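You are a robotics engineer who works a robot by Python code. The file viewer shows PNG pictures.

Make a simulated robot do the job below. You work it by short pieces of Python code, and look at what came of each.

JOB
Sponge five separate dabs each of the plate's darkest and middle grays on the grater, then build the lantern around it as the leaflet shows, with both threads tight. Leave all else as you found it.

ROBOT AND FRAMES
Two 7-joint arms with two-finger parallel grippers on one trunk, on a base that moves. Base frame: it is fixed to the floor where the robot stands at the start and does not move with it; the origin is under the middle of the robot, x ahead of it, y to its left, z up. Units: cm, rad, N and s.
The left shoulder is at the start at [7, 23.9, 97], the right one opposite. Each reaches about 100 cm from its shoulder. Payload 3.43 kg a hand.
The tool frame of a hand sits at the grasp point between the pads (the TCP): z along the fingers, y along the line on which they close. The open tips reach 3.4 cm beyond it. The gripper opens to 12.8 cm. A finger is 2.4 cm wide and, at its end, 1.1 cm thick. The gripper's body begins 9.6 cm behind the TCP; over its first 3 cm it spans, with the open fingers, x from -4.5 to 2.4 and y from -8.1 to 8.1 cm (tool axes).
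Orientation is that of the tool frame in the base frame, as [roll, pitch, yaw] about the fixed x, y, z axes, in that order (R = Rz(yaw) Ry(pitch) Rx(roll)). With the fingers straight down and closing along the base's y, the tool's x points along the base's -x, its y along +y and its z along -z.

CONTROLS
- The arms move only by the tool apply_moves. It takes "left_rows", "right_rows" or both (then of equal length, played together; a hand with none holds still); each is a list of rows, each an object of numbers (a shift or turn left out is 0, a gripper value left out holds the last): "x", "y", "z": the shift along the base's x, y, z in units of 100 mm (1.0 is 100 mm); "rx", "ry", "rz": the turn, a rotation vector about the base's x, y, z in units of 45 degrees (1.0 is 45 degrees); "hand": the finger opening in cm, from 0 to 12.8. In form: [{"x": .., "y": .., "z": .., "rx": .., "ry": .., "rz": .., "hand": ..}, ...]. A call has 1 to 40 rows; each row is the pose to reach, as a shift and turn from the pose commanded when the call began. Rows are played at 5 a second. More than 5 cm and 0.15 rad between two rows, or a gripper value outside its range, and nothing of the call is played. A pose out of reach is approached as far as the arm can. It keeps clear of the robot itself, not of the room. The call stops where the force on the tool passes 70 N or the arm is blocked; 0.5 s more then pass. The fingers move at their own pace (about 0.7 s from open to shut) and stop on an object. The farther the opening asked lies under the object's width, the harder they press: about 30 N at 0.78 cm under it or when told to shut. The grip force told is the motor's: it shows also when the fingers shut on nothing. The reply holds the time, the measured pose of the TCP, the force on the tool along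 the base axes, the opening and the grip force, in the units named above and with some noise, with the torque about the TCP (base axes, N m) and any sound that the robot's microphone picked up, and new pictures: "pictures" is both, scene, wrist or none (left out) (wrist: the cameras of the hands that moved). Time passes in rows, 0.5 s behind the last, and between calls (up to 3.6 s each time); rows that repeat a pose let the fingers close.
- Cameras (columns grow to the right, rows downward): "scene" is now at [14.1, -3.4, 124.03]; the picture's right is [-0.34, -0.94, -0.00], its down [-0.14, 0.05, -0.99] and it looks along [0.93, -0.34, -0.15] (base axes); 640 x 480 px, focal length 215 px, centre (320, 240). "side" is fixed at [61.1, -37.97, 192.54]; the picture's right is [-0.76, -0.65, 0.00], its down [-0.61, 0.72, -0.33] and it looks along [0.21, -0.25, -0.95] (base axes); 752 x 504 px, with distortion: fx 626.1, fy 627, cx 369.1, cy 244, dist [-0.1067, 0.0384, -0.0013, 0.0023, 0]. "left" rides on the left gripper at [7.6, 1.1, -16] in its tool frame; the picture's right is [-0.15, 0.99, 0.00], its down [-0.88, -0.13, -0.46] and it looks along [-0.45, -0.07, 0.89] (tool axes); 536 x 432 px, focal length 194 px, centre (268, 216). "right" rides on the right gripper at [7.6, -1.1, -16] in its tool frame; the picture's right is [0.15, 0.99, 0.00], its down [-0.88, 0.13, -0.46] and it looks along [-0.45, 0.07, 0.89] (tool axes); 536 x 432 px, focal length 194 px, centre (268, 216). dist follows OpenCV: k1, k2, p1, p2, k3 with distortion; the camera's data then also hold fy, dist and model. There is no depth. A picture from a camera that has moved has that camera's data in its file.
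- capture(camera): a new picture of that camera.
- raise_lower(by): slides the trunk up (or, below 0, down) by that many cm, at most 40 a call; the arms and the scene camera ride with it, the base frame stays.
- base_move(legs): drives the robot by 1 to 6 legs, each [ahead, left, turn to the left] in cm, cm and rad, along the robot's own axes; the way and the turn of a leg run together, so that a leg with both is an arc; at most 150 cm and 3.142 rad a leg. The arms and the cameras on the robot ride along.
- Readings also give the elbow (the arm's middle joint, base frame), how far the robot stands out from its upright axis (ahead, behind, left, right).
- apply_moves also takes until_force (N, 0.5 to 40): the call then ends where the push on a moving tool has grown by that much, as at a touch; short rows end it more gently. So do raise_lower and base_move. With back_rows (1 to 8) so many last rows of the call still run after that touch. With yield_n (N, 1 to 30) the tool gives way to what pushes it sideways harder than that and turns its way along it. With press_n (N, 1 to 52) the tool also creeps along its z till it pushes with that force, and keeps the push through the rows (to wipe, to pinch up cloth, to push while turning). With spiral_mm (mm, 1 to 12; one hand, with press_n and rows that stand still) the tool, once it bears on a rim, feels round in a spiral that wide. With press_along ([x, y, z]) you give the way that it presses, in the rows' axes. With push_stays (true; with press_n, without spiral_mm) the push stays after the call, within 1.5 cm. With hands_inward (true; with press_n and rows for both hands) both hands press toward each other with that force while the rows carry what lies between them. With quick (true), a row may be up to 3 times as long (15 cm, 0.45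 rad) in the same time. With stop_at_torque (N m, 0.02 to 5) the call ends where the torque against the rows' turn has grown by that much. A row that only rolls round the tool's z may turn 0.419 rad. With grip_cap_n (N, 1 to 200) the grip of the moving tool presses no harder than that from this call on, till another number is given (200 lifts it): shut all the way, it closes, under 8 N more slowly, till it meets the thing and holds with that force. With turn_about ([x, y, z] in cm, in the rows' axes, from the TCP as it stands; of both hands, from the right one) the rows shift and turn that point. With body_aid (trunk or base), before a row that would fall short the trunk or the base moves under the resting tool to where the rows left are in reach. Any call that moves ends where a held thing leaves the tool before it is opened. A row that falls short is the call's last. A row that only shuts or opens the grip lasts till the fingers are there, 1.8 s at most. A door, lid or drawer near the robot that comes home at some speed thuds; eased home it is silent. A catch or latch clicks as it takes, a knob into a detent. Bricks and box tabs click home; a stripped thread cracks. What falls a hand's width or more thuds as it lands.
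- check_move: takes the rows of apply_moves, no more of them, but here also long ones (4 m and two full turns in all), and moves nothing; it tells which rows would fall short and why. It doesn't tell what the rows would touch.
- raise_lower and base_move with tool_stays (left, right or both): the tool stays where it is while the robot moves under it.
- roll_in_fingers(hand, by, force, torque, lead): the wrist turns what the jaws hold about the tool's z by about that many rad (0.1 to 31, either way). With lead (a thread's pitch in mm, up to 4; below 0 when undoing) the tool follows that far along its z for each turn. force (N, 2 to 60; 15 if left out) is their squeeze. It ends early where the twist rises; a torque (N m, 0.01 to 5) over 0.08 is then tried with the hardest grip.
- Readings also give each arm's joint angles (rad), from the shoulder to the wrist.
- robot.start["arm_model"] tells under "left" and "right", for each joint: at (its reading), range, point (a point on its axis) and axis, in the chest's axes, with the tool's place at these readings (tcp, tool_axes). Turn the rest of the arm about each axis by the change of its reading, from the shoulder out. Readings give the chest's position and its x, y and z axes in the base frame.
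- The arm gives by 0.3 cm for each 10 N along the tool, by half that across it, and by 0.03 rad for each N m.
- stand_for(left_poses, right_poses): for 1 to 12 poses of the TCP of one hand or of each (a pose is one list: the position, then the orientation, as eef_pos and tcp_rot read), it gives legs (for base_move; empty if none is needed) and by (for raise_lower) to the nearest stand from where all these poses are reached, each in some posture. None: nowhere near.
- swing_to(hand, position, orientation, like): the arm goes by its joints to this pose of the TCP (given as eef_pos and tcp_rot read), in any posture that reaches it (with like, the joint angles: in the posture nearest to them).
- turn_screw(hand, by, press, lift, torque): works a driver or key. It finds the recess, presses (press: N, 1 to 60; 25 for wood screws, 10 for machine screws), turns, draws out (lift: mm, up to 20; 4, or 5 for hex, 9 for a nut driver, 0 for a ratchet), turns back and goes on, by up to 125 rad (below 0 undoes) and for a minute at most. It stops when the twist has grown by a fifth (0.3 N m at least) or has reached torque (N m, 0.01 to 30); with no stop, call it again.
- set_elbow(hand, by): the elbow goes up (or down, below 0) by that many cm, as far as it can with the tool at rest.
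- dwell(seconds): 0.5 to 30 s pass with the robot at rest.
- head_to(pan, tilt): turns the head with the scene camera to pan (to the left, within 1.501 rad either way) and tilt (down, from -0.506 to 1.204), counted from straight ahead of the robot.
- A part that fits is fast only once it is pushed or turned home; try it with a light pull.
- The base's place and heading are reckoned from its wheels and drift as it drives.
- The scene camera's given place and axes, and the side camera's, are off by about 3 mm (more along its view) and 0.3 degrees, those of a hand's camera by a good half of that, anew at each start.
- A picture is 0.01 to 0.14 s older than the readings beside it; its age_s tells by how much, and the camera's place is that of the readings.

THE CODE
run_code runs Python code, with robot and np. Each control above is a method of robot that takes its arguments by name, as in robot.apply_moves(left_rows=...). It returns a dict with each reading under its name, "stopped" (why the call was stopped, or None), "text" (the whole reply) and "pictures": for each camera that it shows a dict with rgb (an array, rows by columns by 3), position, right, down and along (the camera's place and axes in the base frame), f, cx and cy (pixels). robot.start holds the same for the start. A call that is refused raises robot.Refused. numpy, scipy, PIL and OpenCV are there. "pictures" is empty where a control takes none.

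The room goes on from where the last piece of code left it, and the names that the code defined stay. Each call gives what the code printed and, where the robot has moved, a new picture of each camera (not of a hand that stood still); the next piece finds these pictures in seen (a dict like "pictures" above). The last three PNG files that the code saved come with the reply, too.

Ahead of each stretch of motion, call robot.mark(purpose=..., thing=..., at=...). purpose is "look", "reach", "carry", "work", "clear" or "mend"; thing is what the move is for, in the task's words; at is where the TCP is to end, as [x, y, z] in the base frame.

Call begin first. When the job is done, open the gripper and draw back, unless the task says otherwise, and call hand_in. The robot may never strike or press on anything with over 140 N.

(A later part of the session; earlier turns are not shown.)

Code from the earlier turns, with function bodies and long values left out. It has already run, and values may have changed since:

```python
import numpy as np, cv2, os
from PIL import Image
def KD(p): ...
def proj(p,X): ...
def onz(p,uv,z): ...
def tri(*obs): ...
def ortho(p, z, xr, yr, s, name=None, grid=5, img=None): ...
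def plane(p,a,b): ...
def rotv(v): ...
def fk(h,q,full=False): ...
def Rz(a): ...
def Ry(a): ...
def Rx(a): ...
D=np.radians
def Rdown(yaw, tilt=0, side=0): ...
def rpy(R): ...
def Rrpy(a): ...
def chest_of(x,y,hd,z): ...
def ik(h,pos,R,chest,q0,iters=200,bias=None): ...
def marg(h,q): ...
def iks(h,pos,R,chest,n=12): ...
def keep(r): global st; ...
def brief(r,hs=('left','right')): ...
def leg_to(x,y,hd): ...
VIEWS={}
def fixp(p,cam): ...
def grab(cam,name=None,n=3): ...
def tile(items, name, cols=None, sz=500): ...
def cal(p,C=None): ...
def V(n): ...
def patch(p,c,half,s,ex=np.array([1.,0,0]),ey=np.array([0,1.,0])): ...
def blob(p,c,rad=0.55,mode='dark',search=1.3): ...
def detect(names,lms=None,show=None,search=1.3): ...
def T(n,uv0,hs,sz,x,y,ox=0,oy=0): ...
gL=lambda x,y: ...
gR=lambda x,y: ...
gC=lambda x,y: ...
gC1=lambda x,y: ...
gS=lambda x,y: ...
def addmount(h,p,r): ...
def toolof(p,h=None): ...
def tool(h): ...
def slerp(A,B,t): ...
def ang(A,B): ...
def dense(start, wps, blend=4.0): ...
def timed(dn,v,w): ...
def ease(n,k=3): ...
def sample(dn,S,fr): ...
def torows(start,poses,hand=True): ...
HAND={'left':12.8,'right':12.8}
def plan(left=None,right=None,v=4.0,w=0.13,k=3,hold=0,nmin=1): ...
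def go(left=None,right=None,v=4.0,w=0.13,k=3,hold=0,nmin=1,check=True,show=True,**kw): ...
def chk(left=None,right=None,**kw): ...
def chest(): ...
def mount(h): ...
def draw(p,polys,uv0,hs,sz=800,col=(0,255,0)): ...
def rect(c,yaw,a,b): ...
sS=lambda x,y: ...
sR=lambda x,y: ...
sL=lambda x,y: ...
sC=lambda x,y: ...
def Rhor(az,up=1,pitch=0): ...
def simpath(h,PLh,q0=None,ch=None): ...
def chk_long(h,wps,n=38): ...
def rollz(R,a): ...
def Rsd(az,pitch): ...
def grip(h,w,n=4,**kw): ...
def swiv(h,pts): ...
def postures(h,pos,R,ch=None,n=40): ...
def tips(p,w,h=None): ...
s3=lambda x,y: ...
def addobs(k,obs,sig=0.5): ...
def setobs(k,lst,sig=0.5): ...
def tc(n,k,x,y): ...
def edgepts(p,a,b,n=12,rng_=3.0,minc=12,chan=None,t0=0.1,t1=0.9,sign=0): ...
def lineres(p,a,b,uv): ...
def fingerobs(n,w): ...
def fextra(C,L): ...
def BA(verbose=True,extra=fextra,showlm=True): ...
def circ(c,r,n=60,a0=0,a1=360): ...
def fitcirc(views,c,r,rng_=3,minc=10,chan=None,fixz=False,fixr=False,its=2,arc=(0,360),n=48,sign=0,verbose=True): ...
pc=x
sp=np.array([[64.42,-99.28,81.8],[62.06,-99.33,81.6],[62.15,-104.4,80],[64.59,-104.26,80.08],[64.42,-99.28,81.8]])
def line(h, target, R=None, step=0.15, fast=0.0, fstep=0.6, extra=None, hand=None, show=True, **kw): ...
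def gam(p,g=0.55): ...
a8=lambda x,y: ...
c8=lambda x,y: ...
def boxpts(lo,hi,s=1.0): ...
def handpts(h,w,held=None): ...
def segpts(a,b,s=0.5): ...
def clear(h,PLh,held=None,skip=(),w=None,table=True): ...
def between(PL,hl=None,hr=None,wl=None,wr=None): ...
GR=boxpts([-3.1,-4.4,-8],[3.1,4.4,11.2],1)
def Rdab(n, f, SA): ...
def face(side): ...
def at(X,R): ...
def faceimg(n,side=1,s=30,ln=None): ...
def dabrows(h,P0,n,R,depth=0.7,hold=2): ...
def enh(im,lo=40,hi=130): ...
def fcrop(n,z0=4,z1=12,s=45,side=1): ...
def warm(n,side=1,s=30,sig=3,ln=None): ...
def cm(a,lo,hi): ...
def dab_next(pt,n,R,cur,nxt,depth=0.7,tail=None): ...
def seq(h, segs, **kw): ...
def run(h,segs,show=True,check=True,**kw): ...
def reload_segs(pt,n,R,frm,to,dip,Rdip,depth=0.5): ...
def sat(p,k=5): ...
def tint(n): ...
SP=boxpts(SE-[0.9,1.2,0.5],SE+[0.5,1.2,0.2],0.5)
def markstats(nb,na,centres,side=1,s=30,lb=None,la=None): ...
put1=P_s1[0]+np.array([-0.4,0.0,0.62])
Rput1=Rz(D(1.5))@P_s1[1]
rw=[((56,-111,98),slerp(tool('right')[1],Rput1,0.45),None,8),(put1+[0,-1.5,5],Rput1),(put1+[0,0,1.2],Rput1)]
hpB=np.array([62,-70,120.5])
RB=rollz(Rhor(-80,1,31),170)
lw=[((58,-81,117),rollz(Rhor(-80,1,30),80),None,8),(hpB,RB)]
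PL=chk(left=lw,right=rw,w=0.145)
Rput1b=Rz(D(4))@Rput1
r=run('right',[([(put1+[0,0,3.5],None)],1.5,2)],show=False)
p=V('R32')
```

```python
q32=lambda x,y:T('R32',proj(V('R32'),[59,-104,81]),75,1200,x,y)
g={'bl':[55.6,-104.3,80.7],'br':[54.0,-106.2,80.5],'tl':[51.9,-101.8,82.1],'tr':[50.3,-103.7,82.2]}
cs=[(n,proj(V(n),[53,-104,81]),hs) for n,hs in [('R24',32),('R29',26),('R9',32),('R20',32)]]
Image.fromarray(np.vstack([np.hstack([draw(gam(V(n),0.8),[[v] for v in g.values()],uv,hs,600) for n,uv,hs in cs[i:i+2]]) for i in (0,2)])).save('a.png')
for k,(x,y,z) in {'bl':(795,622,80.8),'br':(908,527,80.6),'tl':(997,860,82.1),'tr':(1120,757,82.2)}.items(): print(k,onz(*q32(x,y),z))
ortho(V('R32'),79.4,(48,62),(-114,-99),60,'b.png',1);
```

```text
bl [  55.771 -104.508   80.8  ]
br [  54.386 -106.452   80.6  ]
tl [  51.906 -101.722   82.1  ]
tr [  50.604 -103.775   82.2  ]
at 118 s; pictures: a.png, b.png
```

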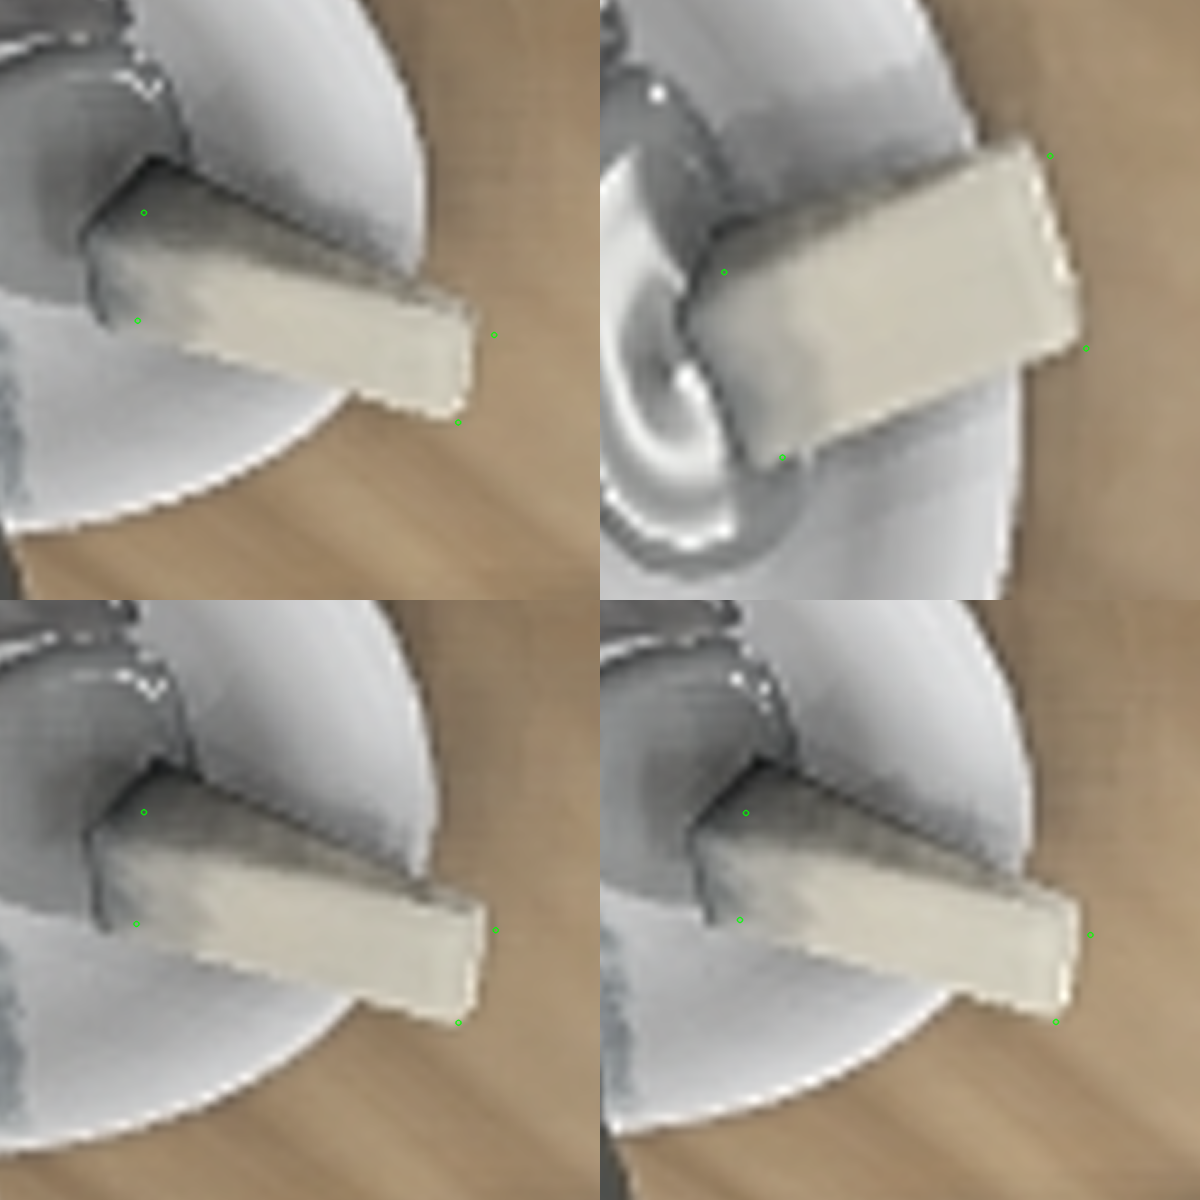

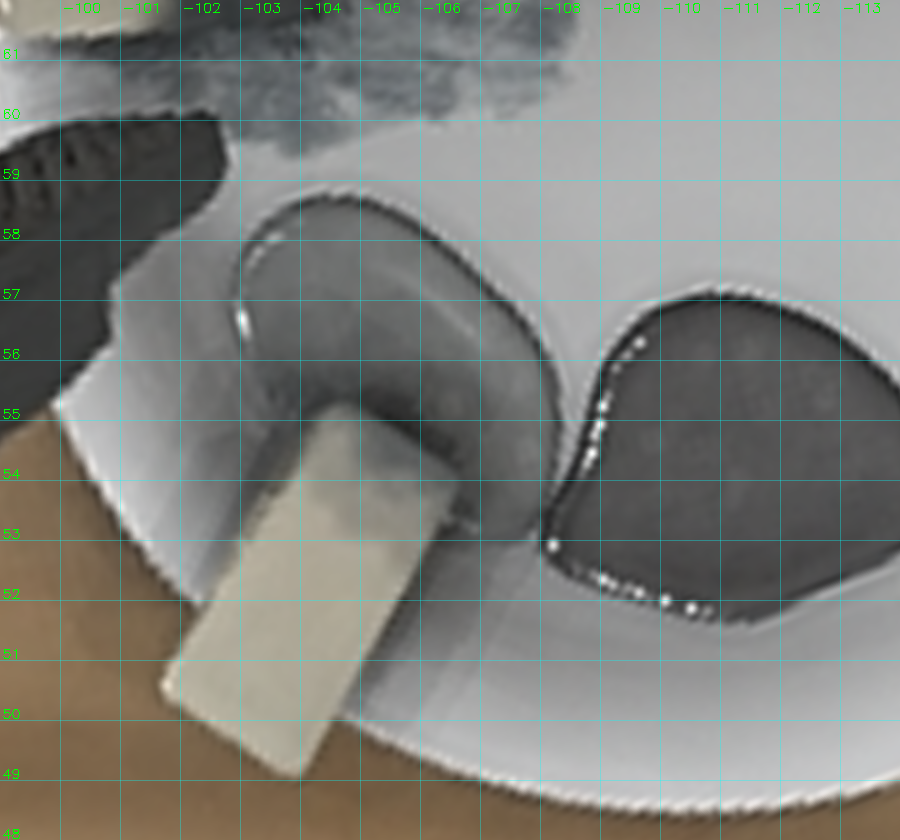

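```python
q24=lambda x,y:T('R24',cs[0][1],32,600,x,y); q29=lambda x,y:T('R29',cs[1][1],26,600,x,y,600,0)
W2={}
for k,o in {'bl':[q32(795,622),q24(100,330),q29(755,470)],'br':[q32(908,527),q24(80,240),q29(680,320)],'tl':[q32(997,860),q24(455,422),q29(1083,333)],'tr':[q32(1120,757),q24(475,315),q29(1027,143)]}.items():
    W2[k],e=tri(*o); print(k,W2[k],e)
print('bottom br',tri(q24(155,157),q29(722,225)))
b2=(W2['bl']+W2['br'])/2; t2=(W2['tl']+W2['tr'])/2; ax2=(b2-t2)/np.linalg.norm(b2-t2)
print(b2,t2,np.linalg.norm(b2-t2),np.degrees(np.arctan2(ax2[1],ax2[0])),np.degrees(np.arcsin(-ax2[2])))
```

```text
bl [  55.87  -104.606   80.928] [0.12, 0.11, 0.07]
br [  54.603 -106.544   80.926] [0.17, 0.11, 0.08]
tl [  51.878 -101.801   82.031] [0.08, 0.09, 0.12]
tr [  50.45  -103.842   81.911] [0.06, 0.04, 0.07]
bottom br (array([  53.938, -106.164,   79.584]), [0.02, 0.02])
[  55.237 -105.575   80.927] [  51.164 -102.822   81.971] 5.025892584632264 -34.062899556497996 11.989058266571496
at 118 s; pictures: none, as the robot has not moved
```

```python
R_s2=Rdown(146,-19); u2=Rz(D(-34))@np.array([1,0,0.])
corner=t2+u2*0.85; corner[2]=80.78; g2=corner-R_s2@np.array([-1.2,0,3.4])
end2=b2+np.array([0,0,-0.68])-u2*0.38; print(g2,R_s2.T@(end2-g2), R_s2.T@(u2*np.cos(D(25))+np.array([0,0,-np.sin(D(25))])))
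robot.mark(purpose='reach',thing='sponge for the middle gray',at=g2.tolist())
sg=[([(g2+[1.5,0.3,4.5],slerp(tool('right')[1],R_s2,0.9),3.8,3),(g2+[0,0,1.7],R_s2,3.8)],3,2)]
rows,poses=seq('right',sg); print(between({'right':poses},GR,None,8.1))
r=run('right',sg)
grab('right','R33'); p=V('R33'); sp2=np.array([W2[k] for k in ('bl','br','tr','tl','bl')])
Image.fromarray(draw(p,[sp2]+tips(VIEWS['R33'],3.8),proj(p,(b2+t2)/2),50,900)).save('a.png')
```

```text
[  51.892 -103.312   84.385] [2.112 0.005 5.104] [ 0.719 -0.     0.695]
(5.2, 1)
rows 8
t 121.0 stopped: None
  right [  51.75 -103.44   86.22] [-3.138 -0.332 -0.596] F [-0.5, -0.4, 0.1] M [-0.04, 0.03, -0.01] w 3.79 g 0.1 
     q [1.3, 0.949, -1.491, 1.88, 1.096, -1.297, -2.126] elb [12.7, -108.07, 112.28]
  extra {"right joints allow a turn about the tool's z of": [5.76, -0.873]}
   tool [  51.83  -103.274   86.163]
at 121 s; pictures: scene, right, side, a.png
```

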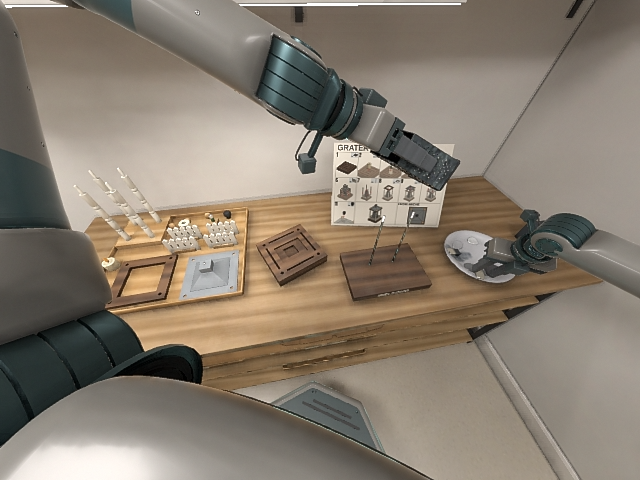

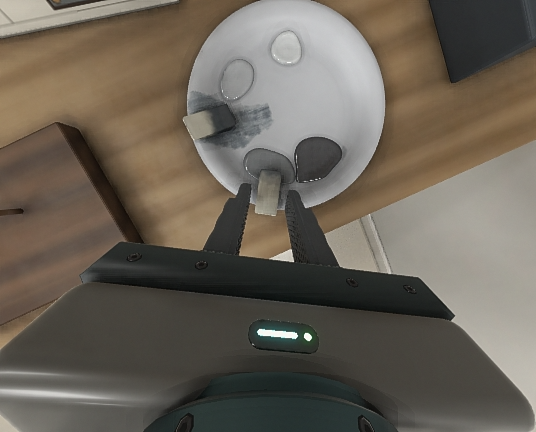

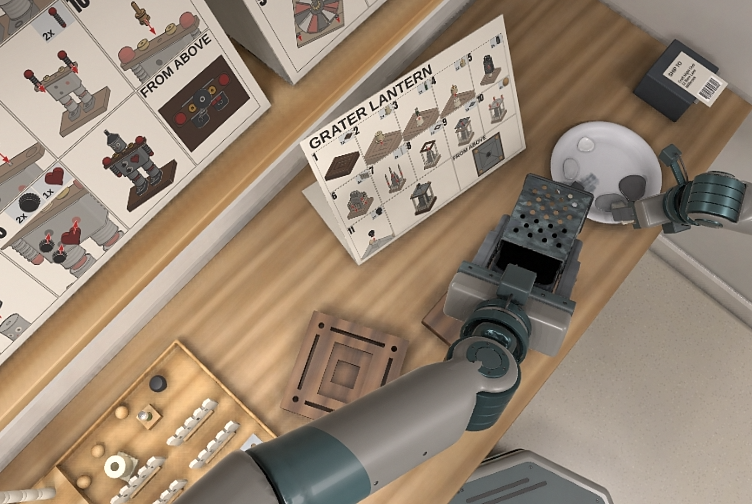

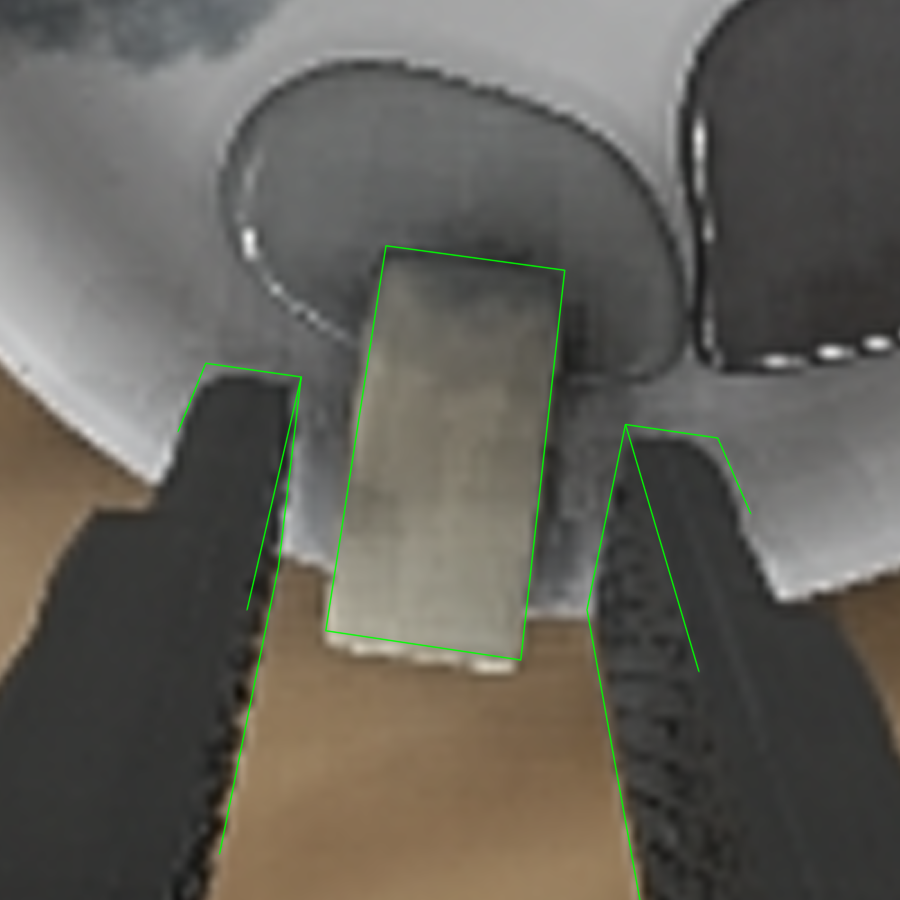

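```python
g2=g2-u2*0.42+[0,0,0.03]
r=line('right',g2,R_s2,step=0.2,fast=1.1,until_force=2.0)
P_s2=tool('right')
r=keep(robot.apply_moves(right_rows=[{'hand':w} for w in (2.8,2.0,1.3,0.6,0,0)],grip_cap_n=15)); HAND['right']=0; brief(r,['right'])
grab('right','R34')
robot.mark(purpose='carry',thing='sponge for the middle gray',at=(P_s2[0]+[0,0,5]).tolist())
r=run('right',[([(P_s2[0]+[0,0,1.0],None)],0.4,1),([(P_s2[0]+[0,0,5],None)],2,2)],show=False)
for c,n in [('right','R35'),('side','S35'),('scene','C35')]: grab(c,n,4)
t_,R_=toolof(VIEWS['R35']); SE2=np.array([2.35,0,5.2]); E=t_+R_@SE2
Image.fromarray(np.hstack([draw(gam(V(n),0.8),[[E]],proj(V(n),E),hs,530) for n,hs in [('R35',35),('C35',16),('S35',22)]])).save('a.png')
```

```text
rows 6
t 122.6 stopped: None
  right [  51.41 -103.22   84.51] [-3.138 -0.332 -0.595] F [-1.0, -0.3, 0.9] M [0.01, -0.02, 0.01] w 3.79 g 0.0 
     q [1.271, 0.949, -1.499, 1.878, 1.066, -1.274, -2.115] elb [12.35, -107.89, 111.62]
  extra {"right joints allow a turn about the tool's z of": [5.934, -0.873]}
   tool [  51.575 -103.274   84.392]
t 125.3 stopped: None
  right [  51.4  -103.22   84.46] [-3.141 -0.329 -0.59 ] F [0.8, 0.4, 0.7] M [0.0, -0.01, 0.04] w 0.24 g 17.0 
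     q [1.271, 0.946, -1.499, 1.876, 1.066, -1.278, -2.117] elb [12.42, -107.58, 111.55]
  extra {"right joints allow a turn about the tool's z of": [5.934, -0.873], 'left_mean force': [0.11, 0.01, -0.92], 'right_mean force': [-0.04, -0.03, 0.14]}
at 127 s; pictures: scene, right, side, a.png
```

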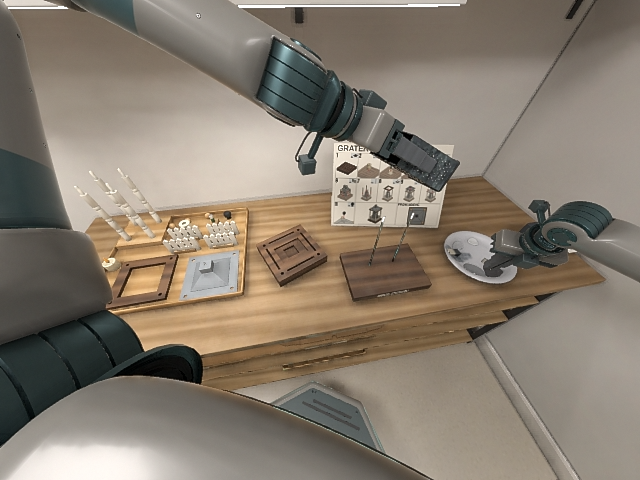

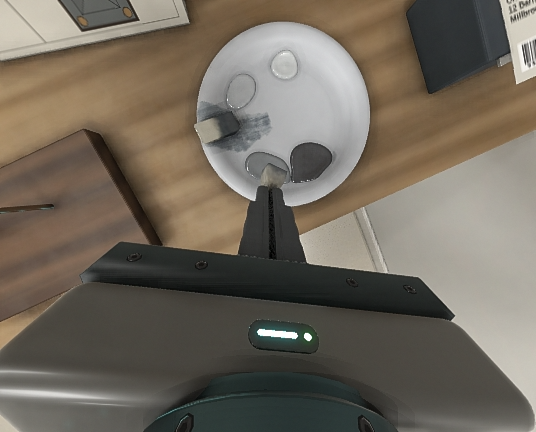

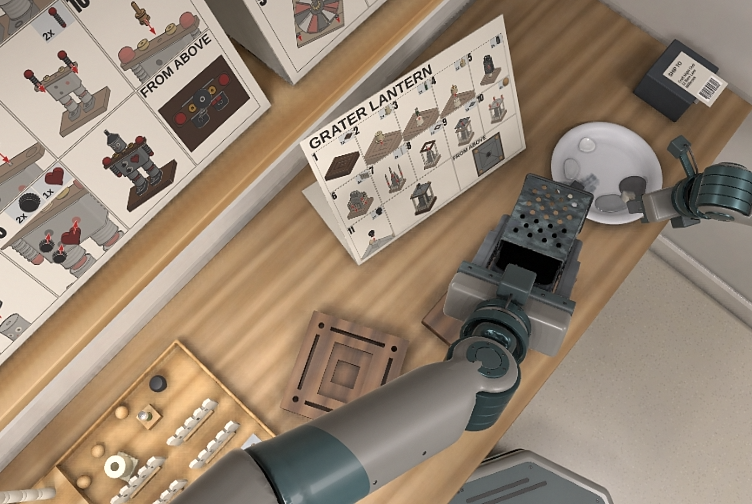

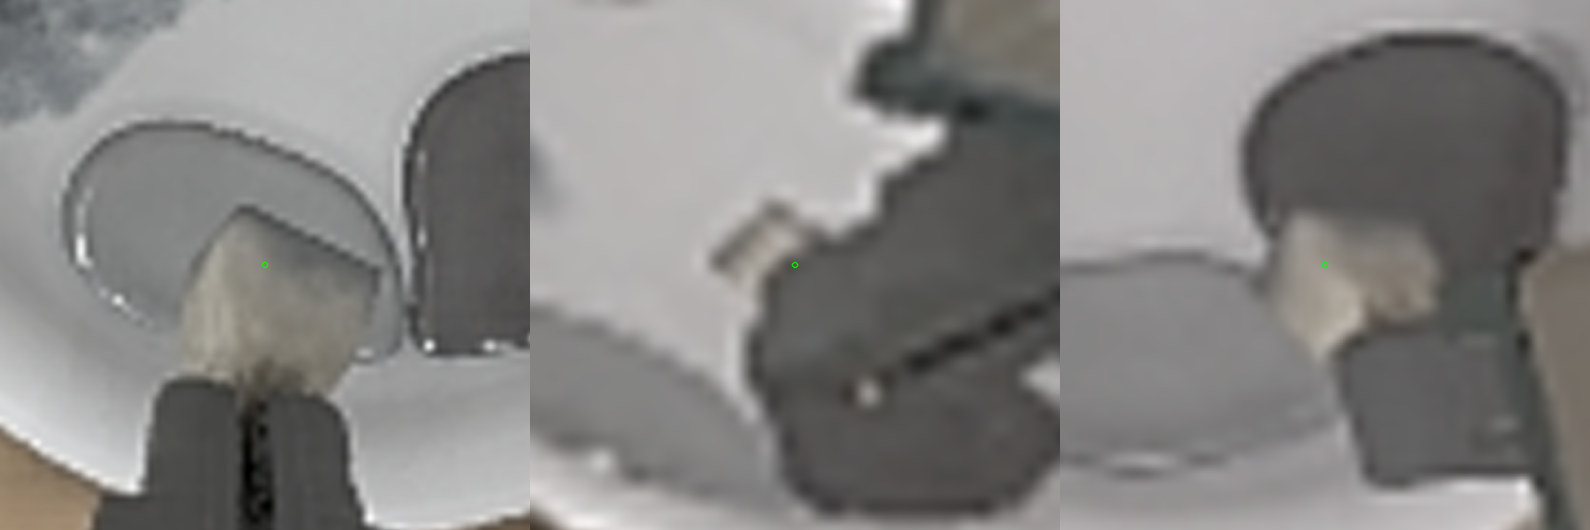

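```python
t35,R35=toolof(VIEWS['R35']); E=t35+R35@SE2
a35=lambda x,y:T('R35',proj(V('R35'),E),35,530,x,y); c35=lambda x,y:T('C35',proj(V('C35'),E),16,530,x,y,530,0); s35=lambda x,y:T('S35',proj(V('S35'),E),22,530,x,y,1060,0)
Cn={}
for k,o in {'tl':[a35(245,207),c35(775,201),s35(1295,208)],'tr':[a35(380,270),s35(1428,228)],'ll':[a35(183,292),c35(706,260),s35(1266,290)]}.items():
    X,e=tri(*o); Cn[k]=R35.T@(X-t35); print(k,X,e,Cn[k])
n_=np.cross(Cn['tr']-Cn['tl'],Cn['ll']-Cn['tl']); n_/=np.linalg.norm(n_); print(n_,(Cn['tr']+Cn['ll'])/2,np.linalg.norm(Cn['tr']-Cn['tl']),np.linalg.norm(Cn['ll']-Cn['tl']))
ortho(V('R35'),79.4,(48,62),(-114,-99),50,'b.png',1);
```

```text
tl [  55.715 -105.298   86.067] [0.12, 0.12, 0.06] [ 3.291 -0.503  4.774]
tr [  53.949 -106.718   85.684] [0.06, 0.06] [2.53  1.661 4.921]
ll [  55.201 -104.097   85.277] [0.23, 0.23, 0.25] [ 1.997 -1.213  5.167]
[0.275 0.031 0.961] [2.264 0.224 5.044] 2.298294678124824 1.5267019107343025
at 127 s; pictures: b.png
```

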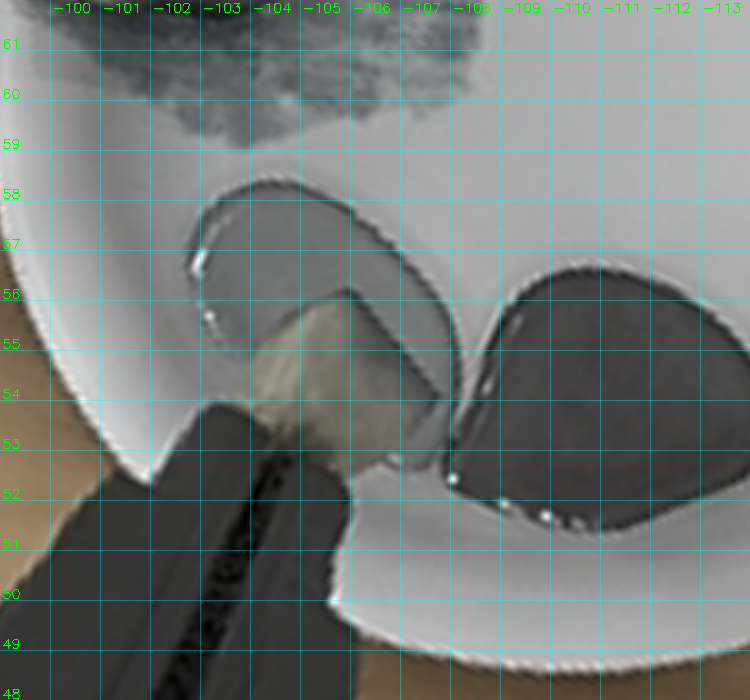

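```python
SE=np.array([2.35,0.2,5.25]); SA=np.array([0.58,0.06,0.81]); SA/=np.linalg.norm(SA); SP=boxpts(SE-[0.9,1.2,0.6],SE+[0.7,1.2,0.3],0.5)
Rdip2=Rdab([0,0,1],Rz(D(15))@[1,0,0],SA); dip2=np.array([55.85,-105.5,79.15])
sg=[([(at(dip2+[0,0,6.5],Rdown(80,5)),Rdown(80,5),None,8),(at(dip2+[0,0,2.5],Rdip2),Rdip2)],3,3,0.145)]
rows,poses=seq('right',sg); print(len(rows),clear('right',poses,SP),between({'right':poses},GR,SP,8.1))
robot.mark(purpose='work',thing='sponge in the middle gray',at=at(dip2,Rdip2).tolist())
r=run('right',sg)
for c,n in [('right','R36'),('side','S36'),('scene','C36')]: grab(c,n,4)
t_,R_=toolof(VIEWS['R36']); E=t_+R_@SE
Image.fromarray(np.hstack([draw(gam(V(n),0.8),[[E],[dip2+[0,0,.3]]],proj(V(n),E),hs,530) for n,hs in [('R36',40),('C36',16),('S36',22)]])).save('a.png')
```

```text
19 {'table': (1.7, 18)} (13.2, 4)
rows 19
t 131.4 stopped: None
  right [  54.58 -105.84   87.32] [-3.065  0.616 -2.75 ] F [0.1, 0.1, -0.8] M [0.02, 0.0, -0.01] w 0.23 g 16.8 
     q [1.049, 1.033, -1.162, 1.688, 1.464, -0.948, -0.38] elb [7.35, -107.64, 108.21]
  extra {"right joints allow a turn about the tool's z of": [3.316, -2.618]}
   tool [  54.948 -105.965   87.248]
at 131 s; pictures: scene, right, side, a.png
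```

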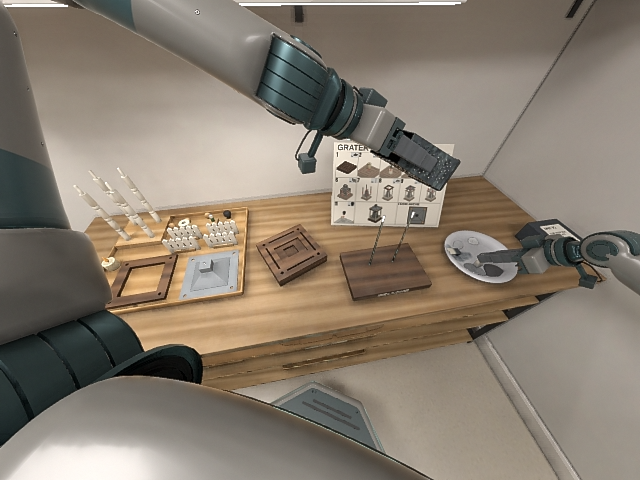

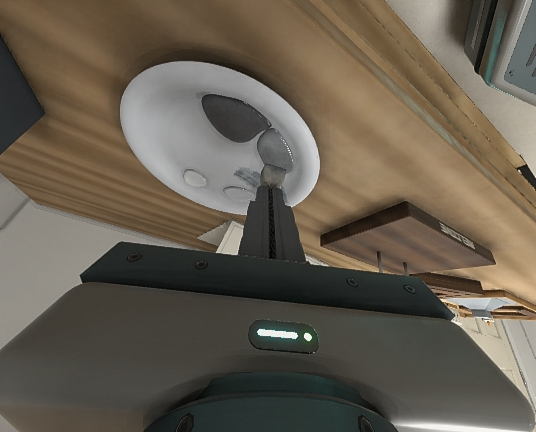

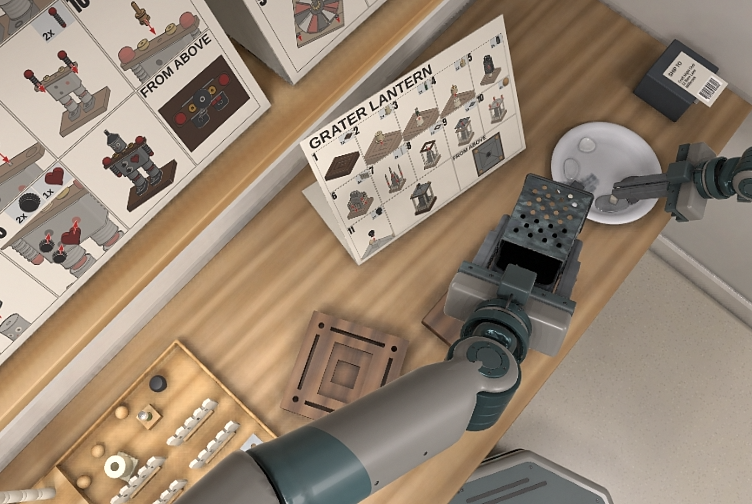

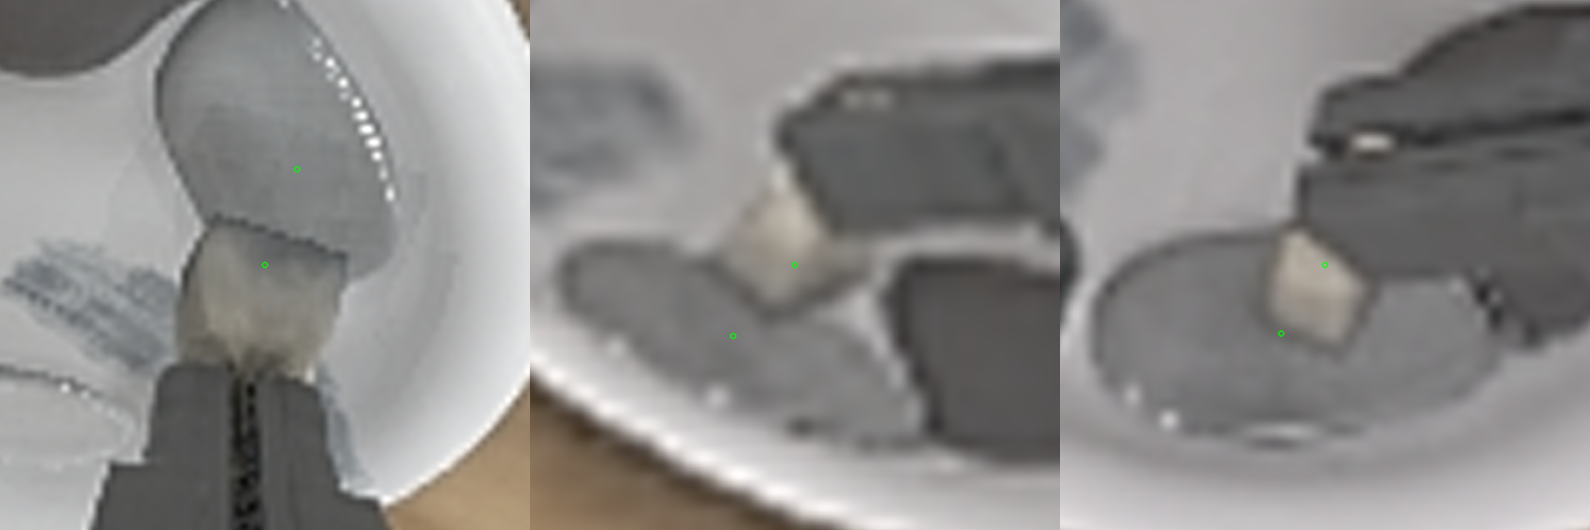

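```python
r=line('right',at(dip2-[0,0,1.35],Rdip2),Rdip2,step=0.2,fast=2.2,fstep=0.8,until_force=3.2)
r=keep(robot.dwell(seconds=1.0)); print(r.get('right_mean force'))
grab('right','R37',4); grab('side','S37',3)
t_,R_=toolof(VIEWS['R37']); print('end',t_+R_@SE,'corner',t_+R_@np.array([1.2,0,3.4]))
r=run('right',[([(at(dip2+[0,0,2.5],Rdip2),Rdip2)],0.9,2)],show=False)
grab('right','R38',4); grab('side','S38',4)
E=at(dip2+[0,0,2.5],Rdip2)+Rdip2@SE
tile([(gam(VIEWS[n],0.7),(272,178),22) for n in ['R36','R37','R38']]+[(V(n),proj(V(n),E),18) for n in ['S36','S37','S38']],'a.png',3,450);
```

```text
rows 12
t 134.6 stopped: stopped in row 12 (right hand): the force on the tool changed by as much as was asked; the commanded pose now lies on the row's line, as far along as the tool got
  right [  54.43 -105.72   84.13] [-3.066  0.617 -2.756] F [1.0, -0.1, 2.8] M [0.01, -0.07, -0.02] w 0.23 g 16.2 
     q [1.019, 1.026, -1.201, 1.67, 1.443, -0.88, -0.382] elb [7.5, -107.14, 107.41]
  extra {"right joints allow a turn about the tool's z of": [3.316, -2.618], 'stopped in row 12 (right hand)': "the force on the tool changed by as much as was asked; the commanded pose now lies on the row's line, as far along as the tool got"}
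   tool [  54.675 -105.713   84.103]
[0.41, 0.15, 2.35]
end [  55.723 -105.489   78.328] corner [  55.616 -105.601   80.51 ]
at 138 s; pictures: scene, side, a.png
```

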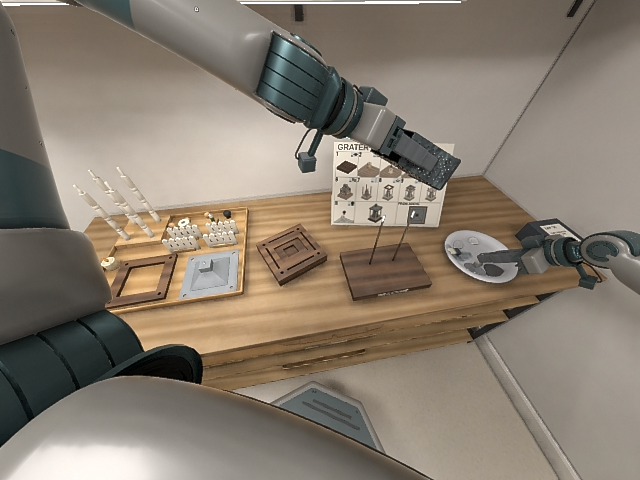

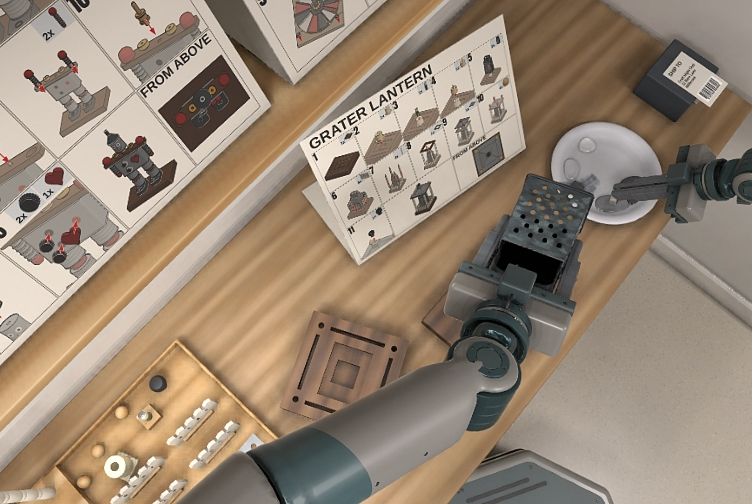

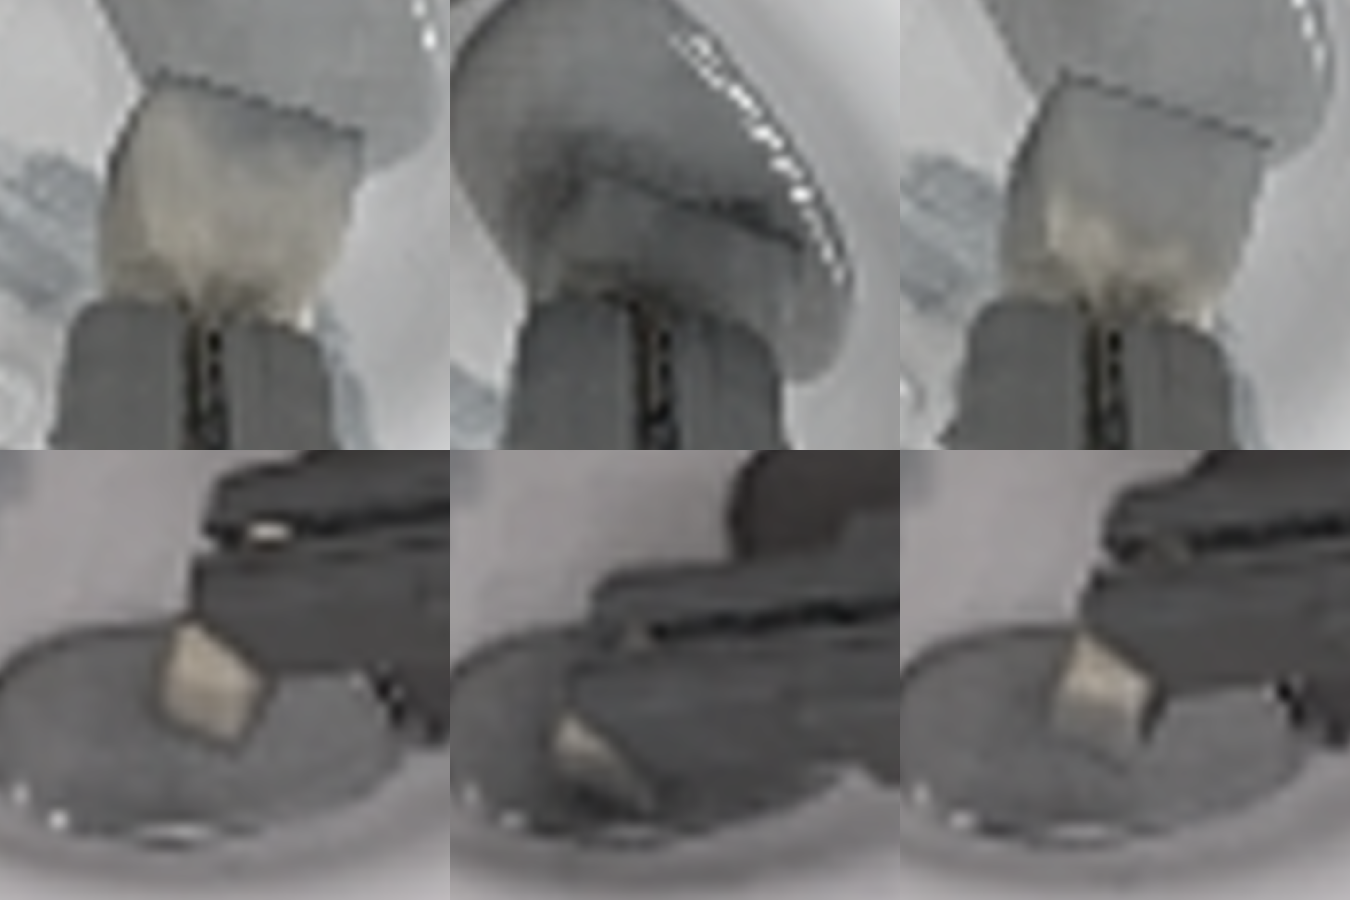

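```python
ptB,nB=face(-1); RdB=Rdab(nB,[1,0.1,0],SA); print(nB,RdB[:,2])
spB=[(1.7,8.9),(-1.7,6.3),(1.7,3.7),(-1.7,1.1),(1.7,-1.5)]
RmB=slerp(Rdip2,RdB,0.7)
sg=[([(at(dip2+[0,0,8],Rdip2),Rdip2),(at([59,-96,115],RmB),RmB,None,8),(at(ptB(*spB[0])+nB*5.5,RdB),RdB),(at(ptB(*spB[0])+nB*2,RdB),RdB)],4,3),1]
rows,poses=seq('right',sg); print(len(rows),clear('right',poses,SP),between({'right':poses[:-4]},GR,SP,8.1))
full=sg+[([(at(ptB(*s)-nB*0.6,RdB),RdB) for s in spB],4,1)]
print(robot.check_move(right_rows=seq('right',full)[0])['text'])
print([between({'right':[(at(ptB(*s)-nB*0.6,RdB),RdB,0.2)]},None,None,8.1) for s in spB])
```

```text
[ 0.255 -0.438  0.862] [ 0.356  0.469 -0.808]
17 {'table': (3.0, 0)} (4.3, 12)
every row is in reach
[(6.0, 0), (4.3, 0), (4.1, 0), (3.7, 0), (3.8, 0)]
at 139 s; pictures: scene, side
```

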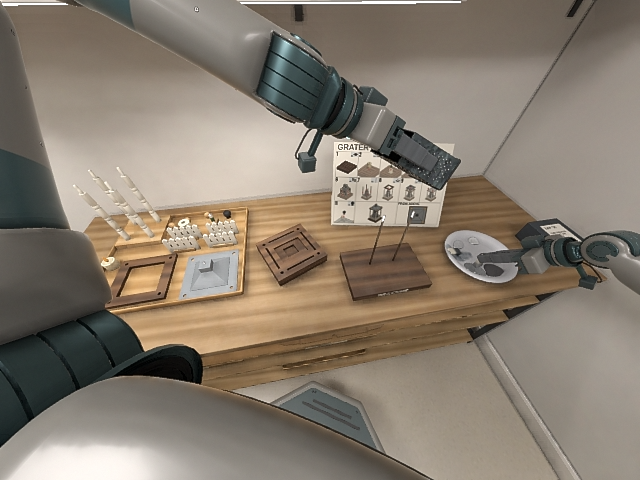

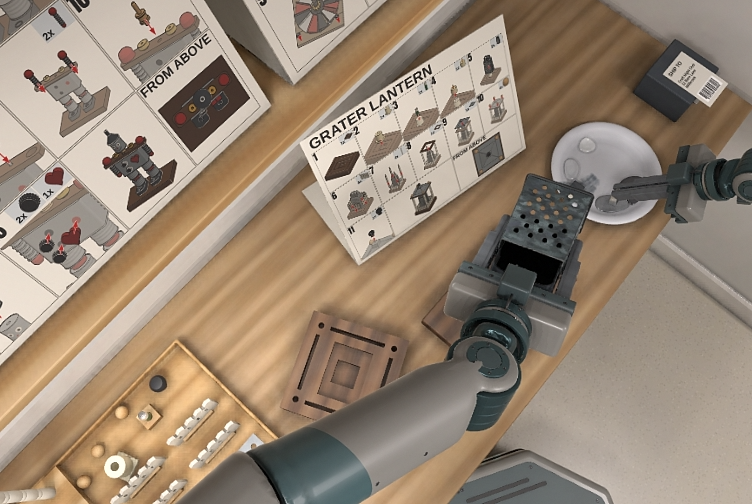

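```python
grab('left','L38')
robot.mark(purpose='work',thing='dab the middle gray on the grater',at=at(ptB(*spB[0]),RdB).tolist())
r=run('right',sg)
for c,n in [('left','L39'),('right','R39'),('side','S39'),('scene','C39')]: grab(c,n,3)
ptB,nB=face(-1)
t_,R_=toolof(VIEWS['R39']); E=t_+R_@SE
fo=np.array([ptB(4.42,11.2),ptB(-4.42,11.2),ptB(-3.6,-3.9),ptB(3.6,-3.9),ptB(4.42,11.2)])
Image.fromarray(np.hstack([draw(gam(V(n),0.7),[[E],fo]+[[ptB(*s)] for s in spB],proj(V(n),E),hs,530) for n,hs in [('R39',80),('C39',45),('S39',70)]])).save('a.png')
r=dab_next(ptB,nB,RdB,spB[0],spB[1],depth=0.6)
for c,n in [('left','L40'),('right','R40'),('side','S40')]: grab(c,n,3)
Image.fromarray(np.hstack([enh(faceimg(n,-1),20,170) for n in ['S38','S40','R39','R40']])).save('b.png')
```

```text
rows 17
t 143.1 stopped: None
  right [ 66.29 -82.15 125.15] [2.654 0.417 3.138] F [0.2, 0.7, -0.3] M [0.0, 0.02, -0.03] w 0.23 g 16.7 
     q [1.724, 0.508, -1.096, 1.445, 1.927, -1.553, 0.407] elb [30.17, -101.78, 126.55]
  extra {"right joints allow a turn about the tool's z of": [3.142, -3.316]}
   tool [ 66.41  -81.963 125.179]
t 146.5 stopped: None
  right [ 62.82 -81.01 126.95] [2.652 0.409 3.138] F [-0.3, -0.2, 0.3] M [0.02, 0.06, 0.04] w 0.23 g 16.4 
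     q [1.751, 0.557, -1.079, 1.55, 1.967, -1.564, 0.49] elb [28.46, -102.51, 127.36]
  extra {"right joints allow a turn about the tool's z of": [3.142, -3.491]}
at 147 s; pictures: scene, right, side, a.png, b.png
```

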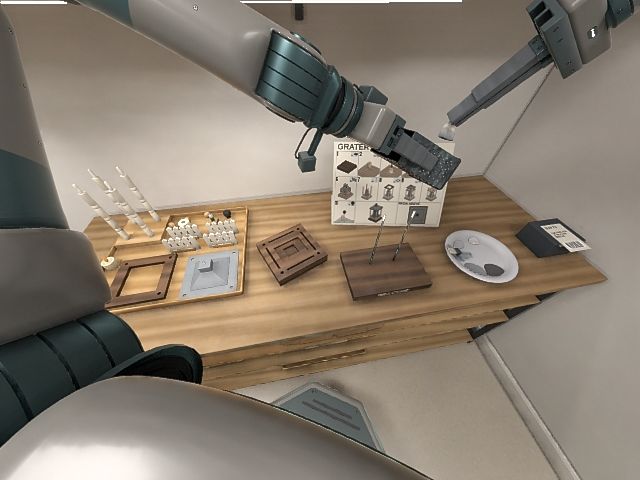

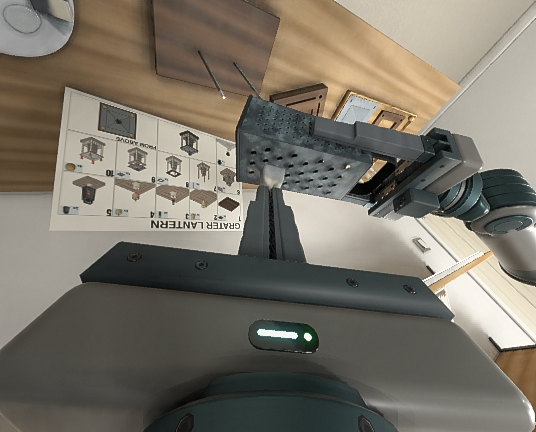

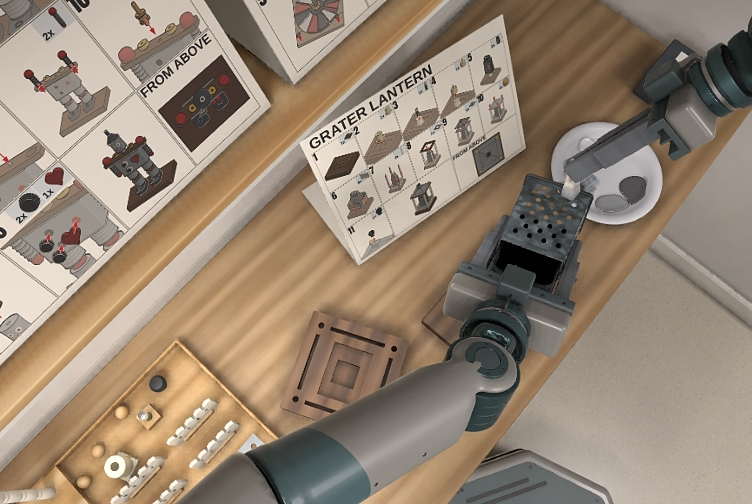

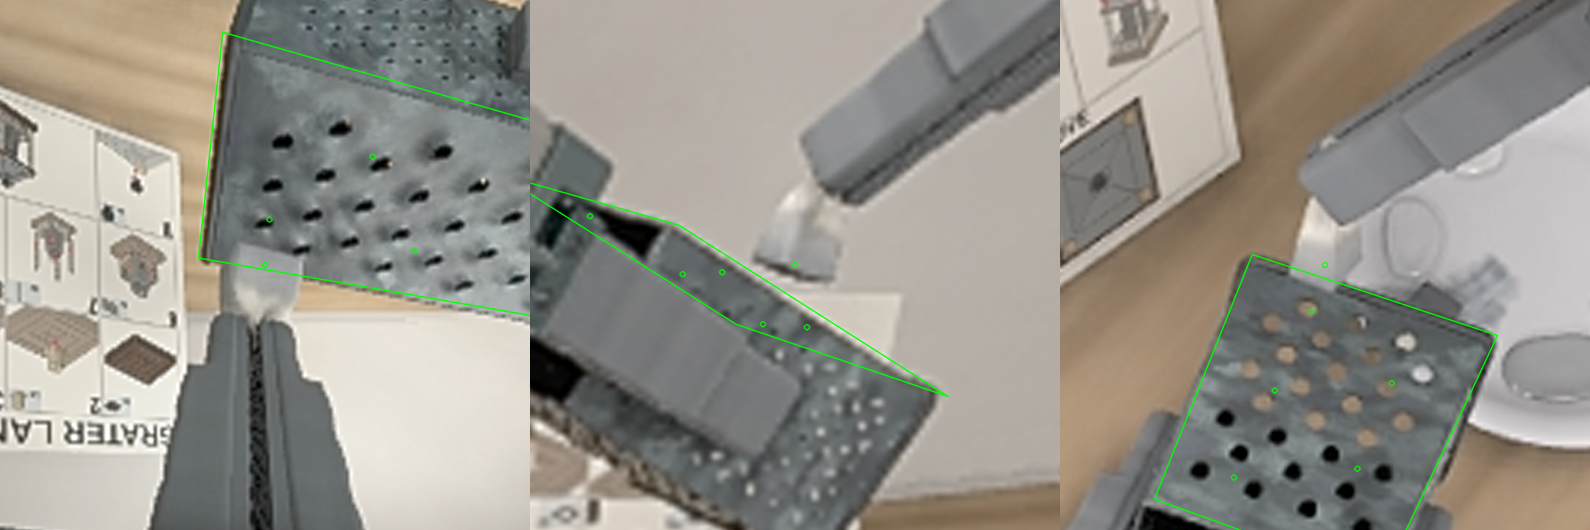

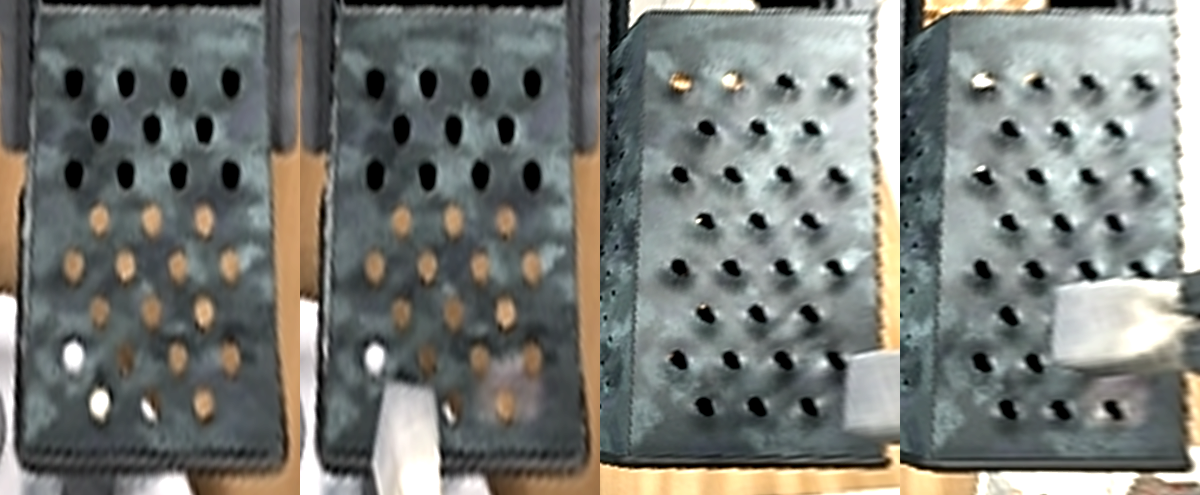

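```python
for i in (1,2,3):
    ptB,nB=face(-1); r=dab_next(ptB,nB,RdB,spB[i],spB[i+1],depth=0.65)
ptB,nB=face(-1)
r=dab_next(ptB,nB,RdB,spB[4],None,depth=0.65,tail=[(at(ptB(*spB[4])+nB*5,RdB),RdB),(at([61,-90,119],RmB),RmB)])
for c,n in [('left','L41'),('right','R41'),('side','S41')]: grab(c,n,6)
d=warm('S41',-1,sig=2)[1]-warm('S38',-1,sig=2)[1]
Image.fromarray(np.hstack([enh(faceimg(n,-1),20,170) for n in ['S38','S41','R41']]+[cm(d,-50,50),cm(warm('S41',-1)[0]-warm('S38',-1)[0],-12,12)])).save('a.png')
```

```text
t 149.4 stopped: None
  right [ 65.28 -77.51 127.69] [2.652 0.408 3.135] F [0.0, 0.5, -0.7] M [0.02, -0.01, 0.0] w 0.23 g 16.6 
     q [1.763, 0.468, -1.082, 1.51, 1.936, -1.55, 0.531] elb [31.32, -100.86, 128.53]
  extra {"right joints allow a turn about the tool's z of": [2.618, -3.491]}
t 152.4 stopped: None
  right [ 61.64 -76.22 129.44] [2.643 0.415 3.132] F [0.4, 0.5, 0.0] M [0.0, 0.01, 0.0] w 0.23 g 16.0 
     q [1.782, 0.515, -1.052, 1.621, 1.974, -1.548, 0.62] elb [29.26, -101.71, 129.42]
  extra {"right joints allow a turn about the tool's z of": [2.967, -3.665]}
t 155.3 stopped: None
  right [ 64.69 -73.2  130.12] [2.655 0.413 3.138] F [-0.5, -0.2, -0.5] M [0.0, 0.02, 0.01] w 0.23 g 16.6 
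     q [1.817, 0.422, -1.086, 1.541, 1.95, -1.532, 0.625] elb [32.56, -98.9, 130.31]
  extra {"right joints allow a turn about the tool's z of": [2.967, -3.665]}
t 159.0 stopped: None
  right [ 61.04 -91.91 124.64] [ 2.8    0.487 -3.056] F [0.5, -0.1, -0.3] M [0.0, -0.03, 0.03] w 0.23 g 15.9 
     q [1.698, 0.691, -1.059, 1.504, 1.878, -1.62, 0.206] elb [23.04, -105.7, 125.39]
  extra {"right joints allow a turn about the tool's z of": [2.967, -3.142]}
at 159 s; pictures: scene, right, side, a.png
```

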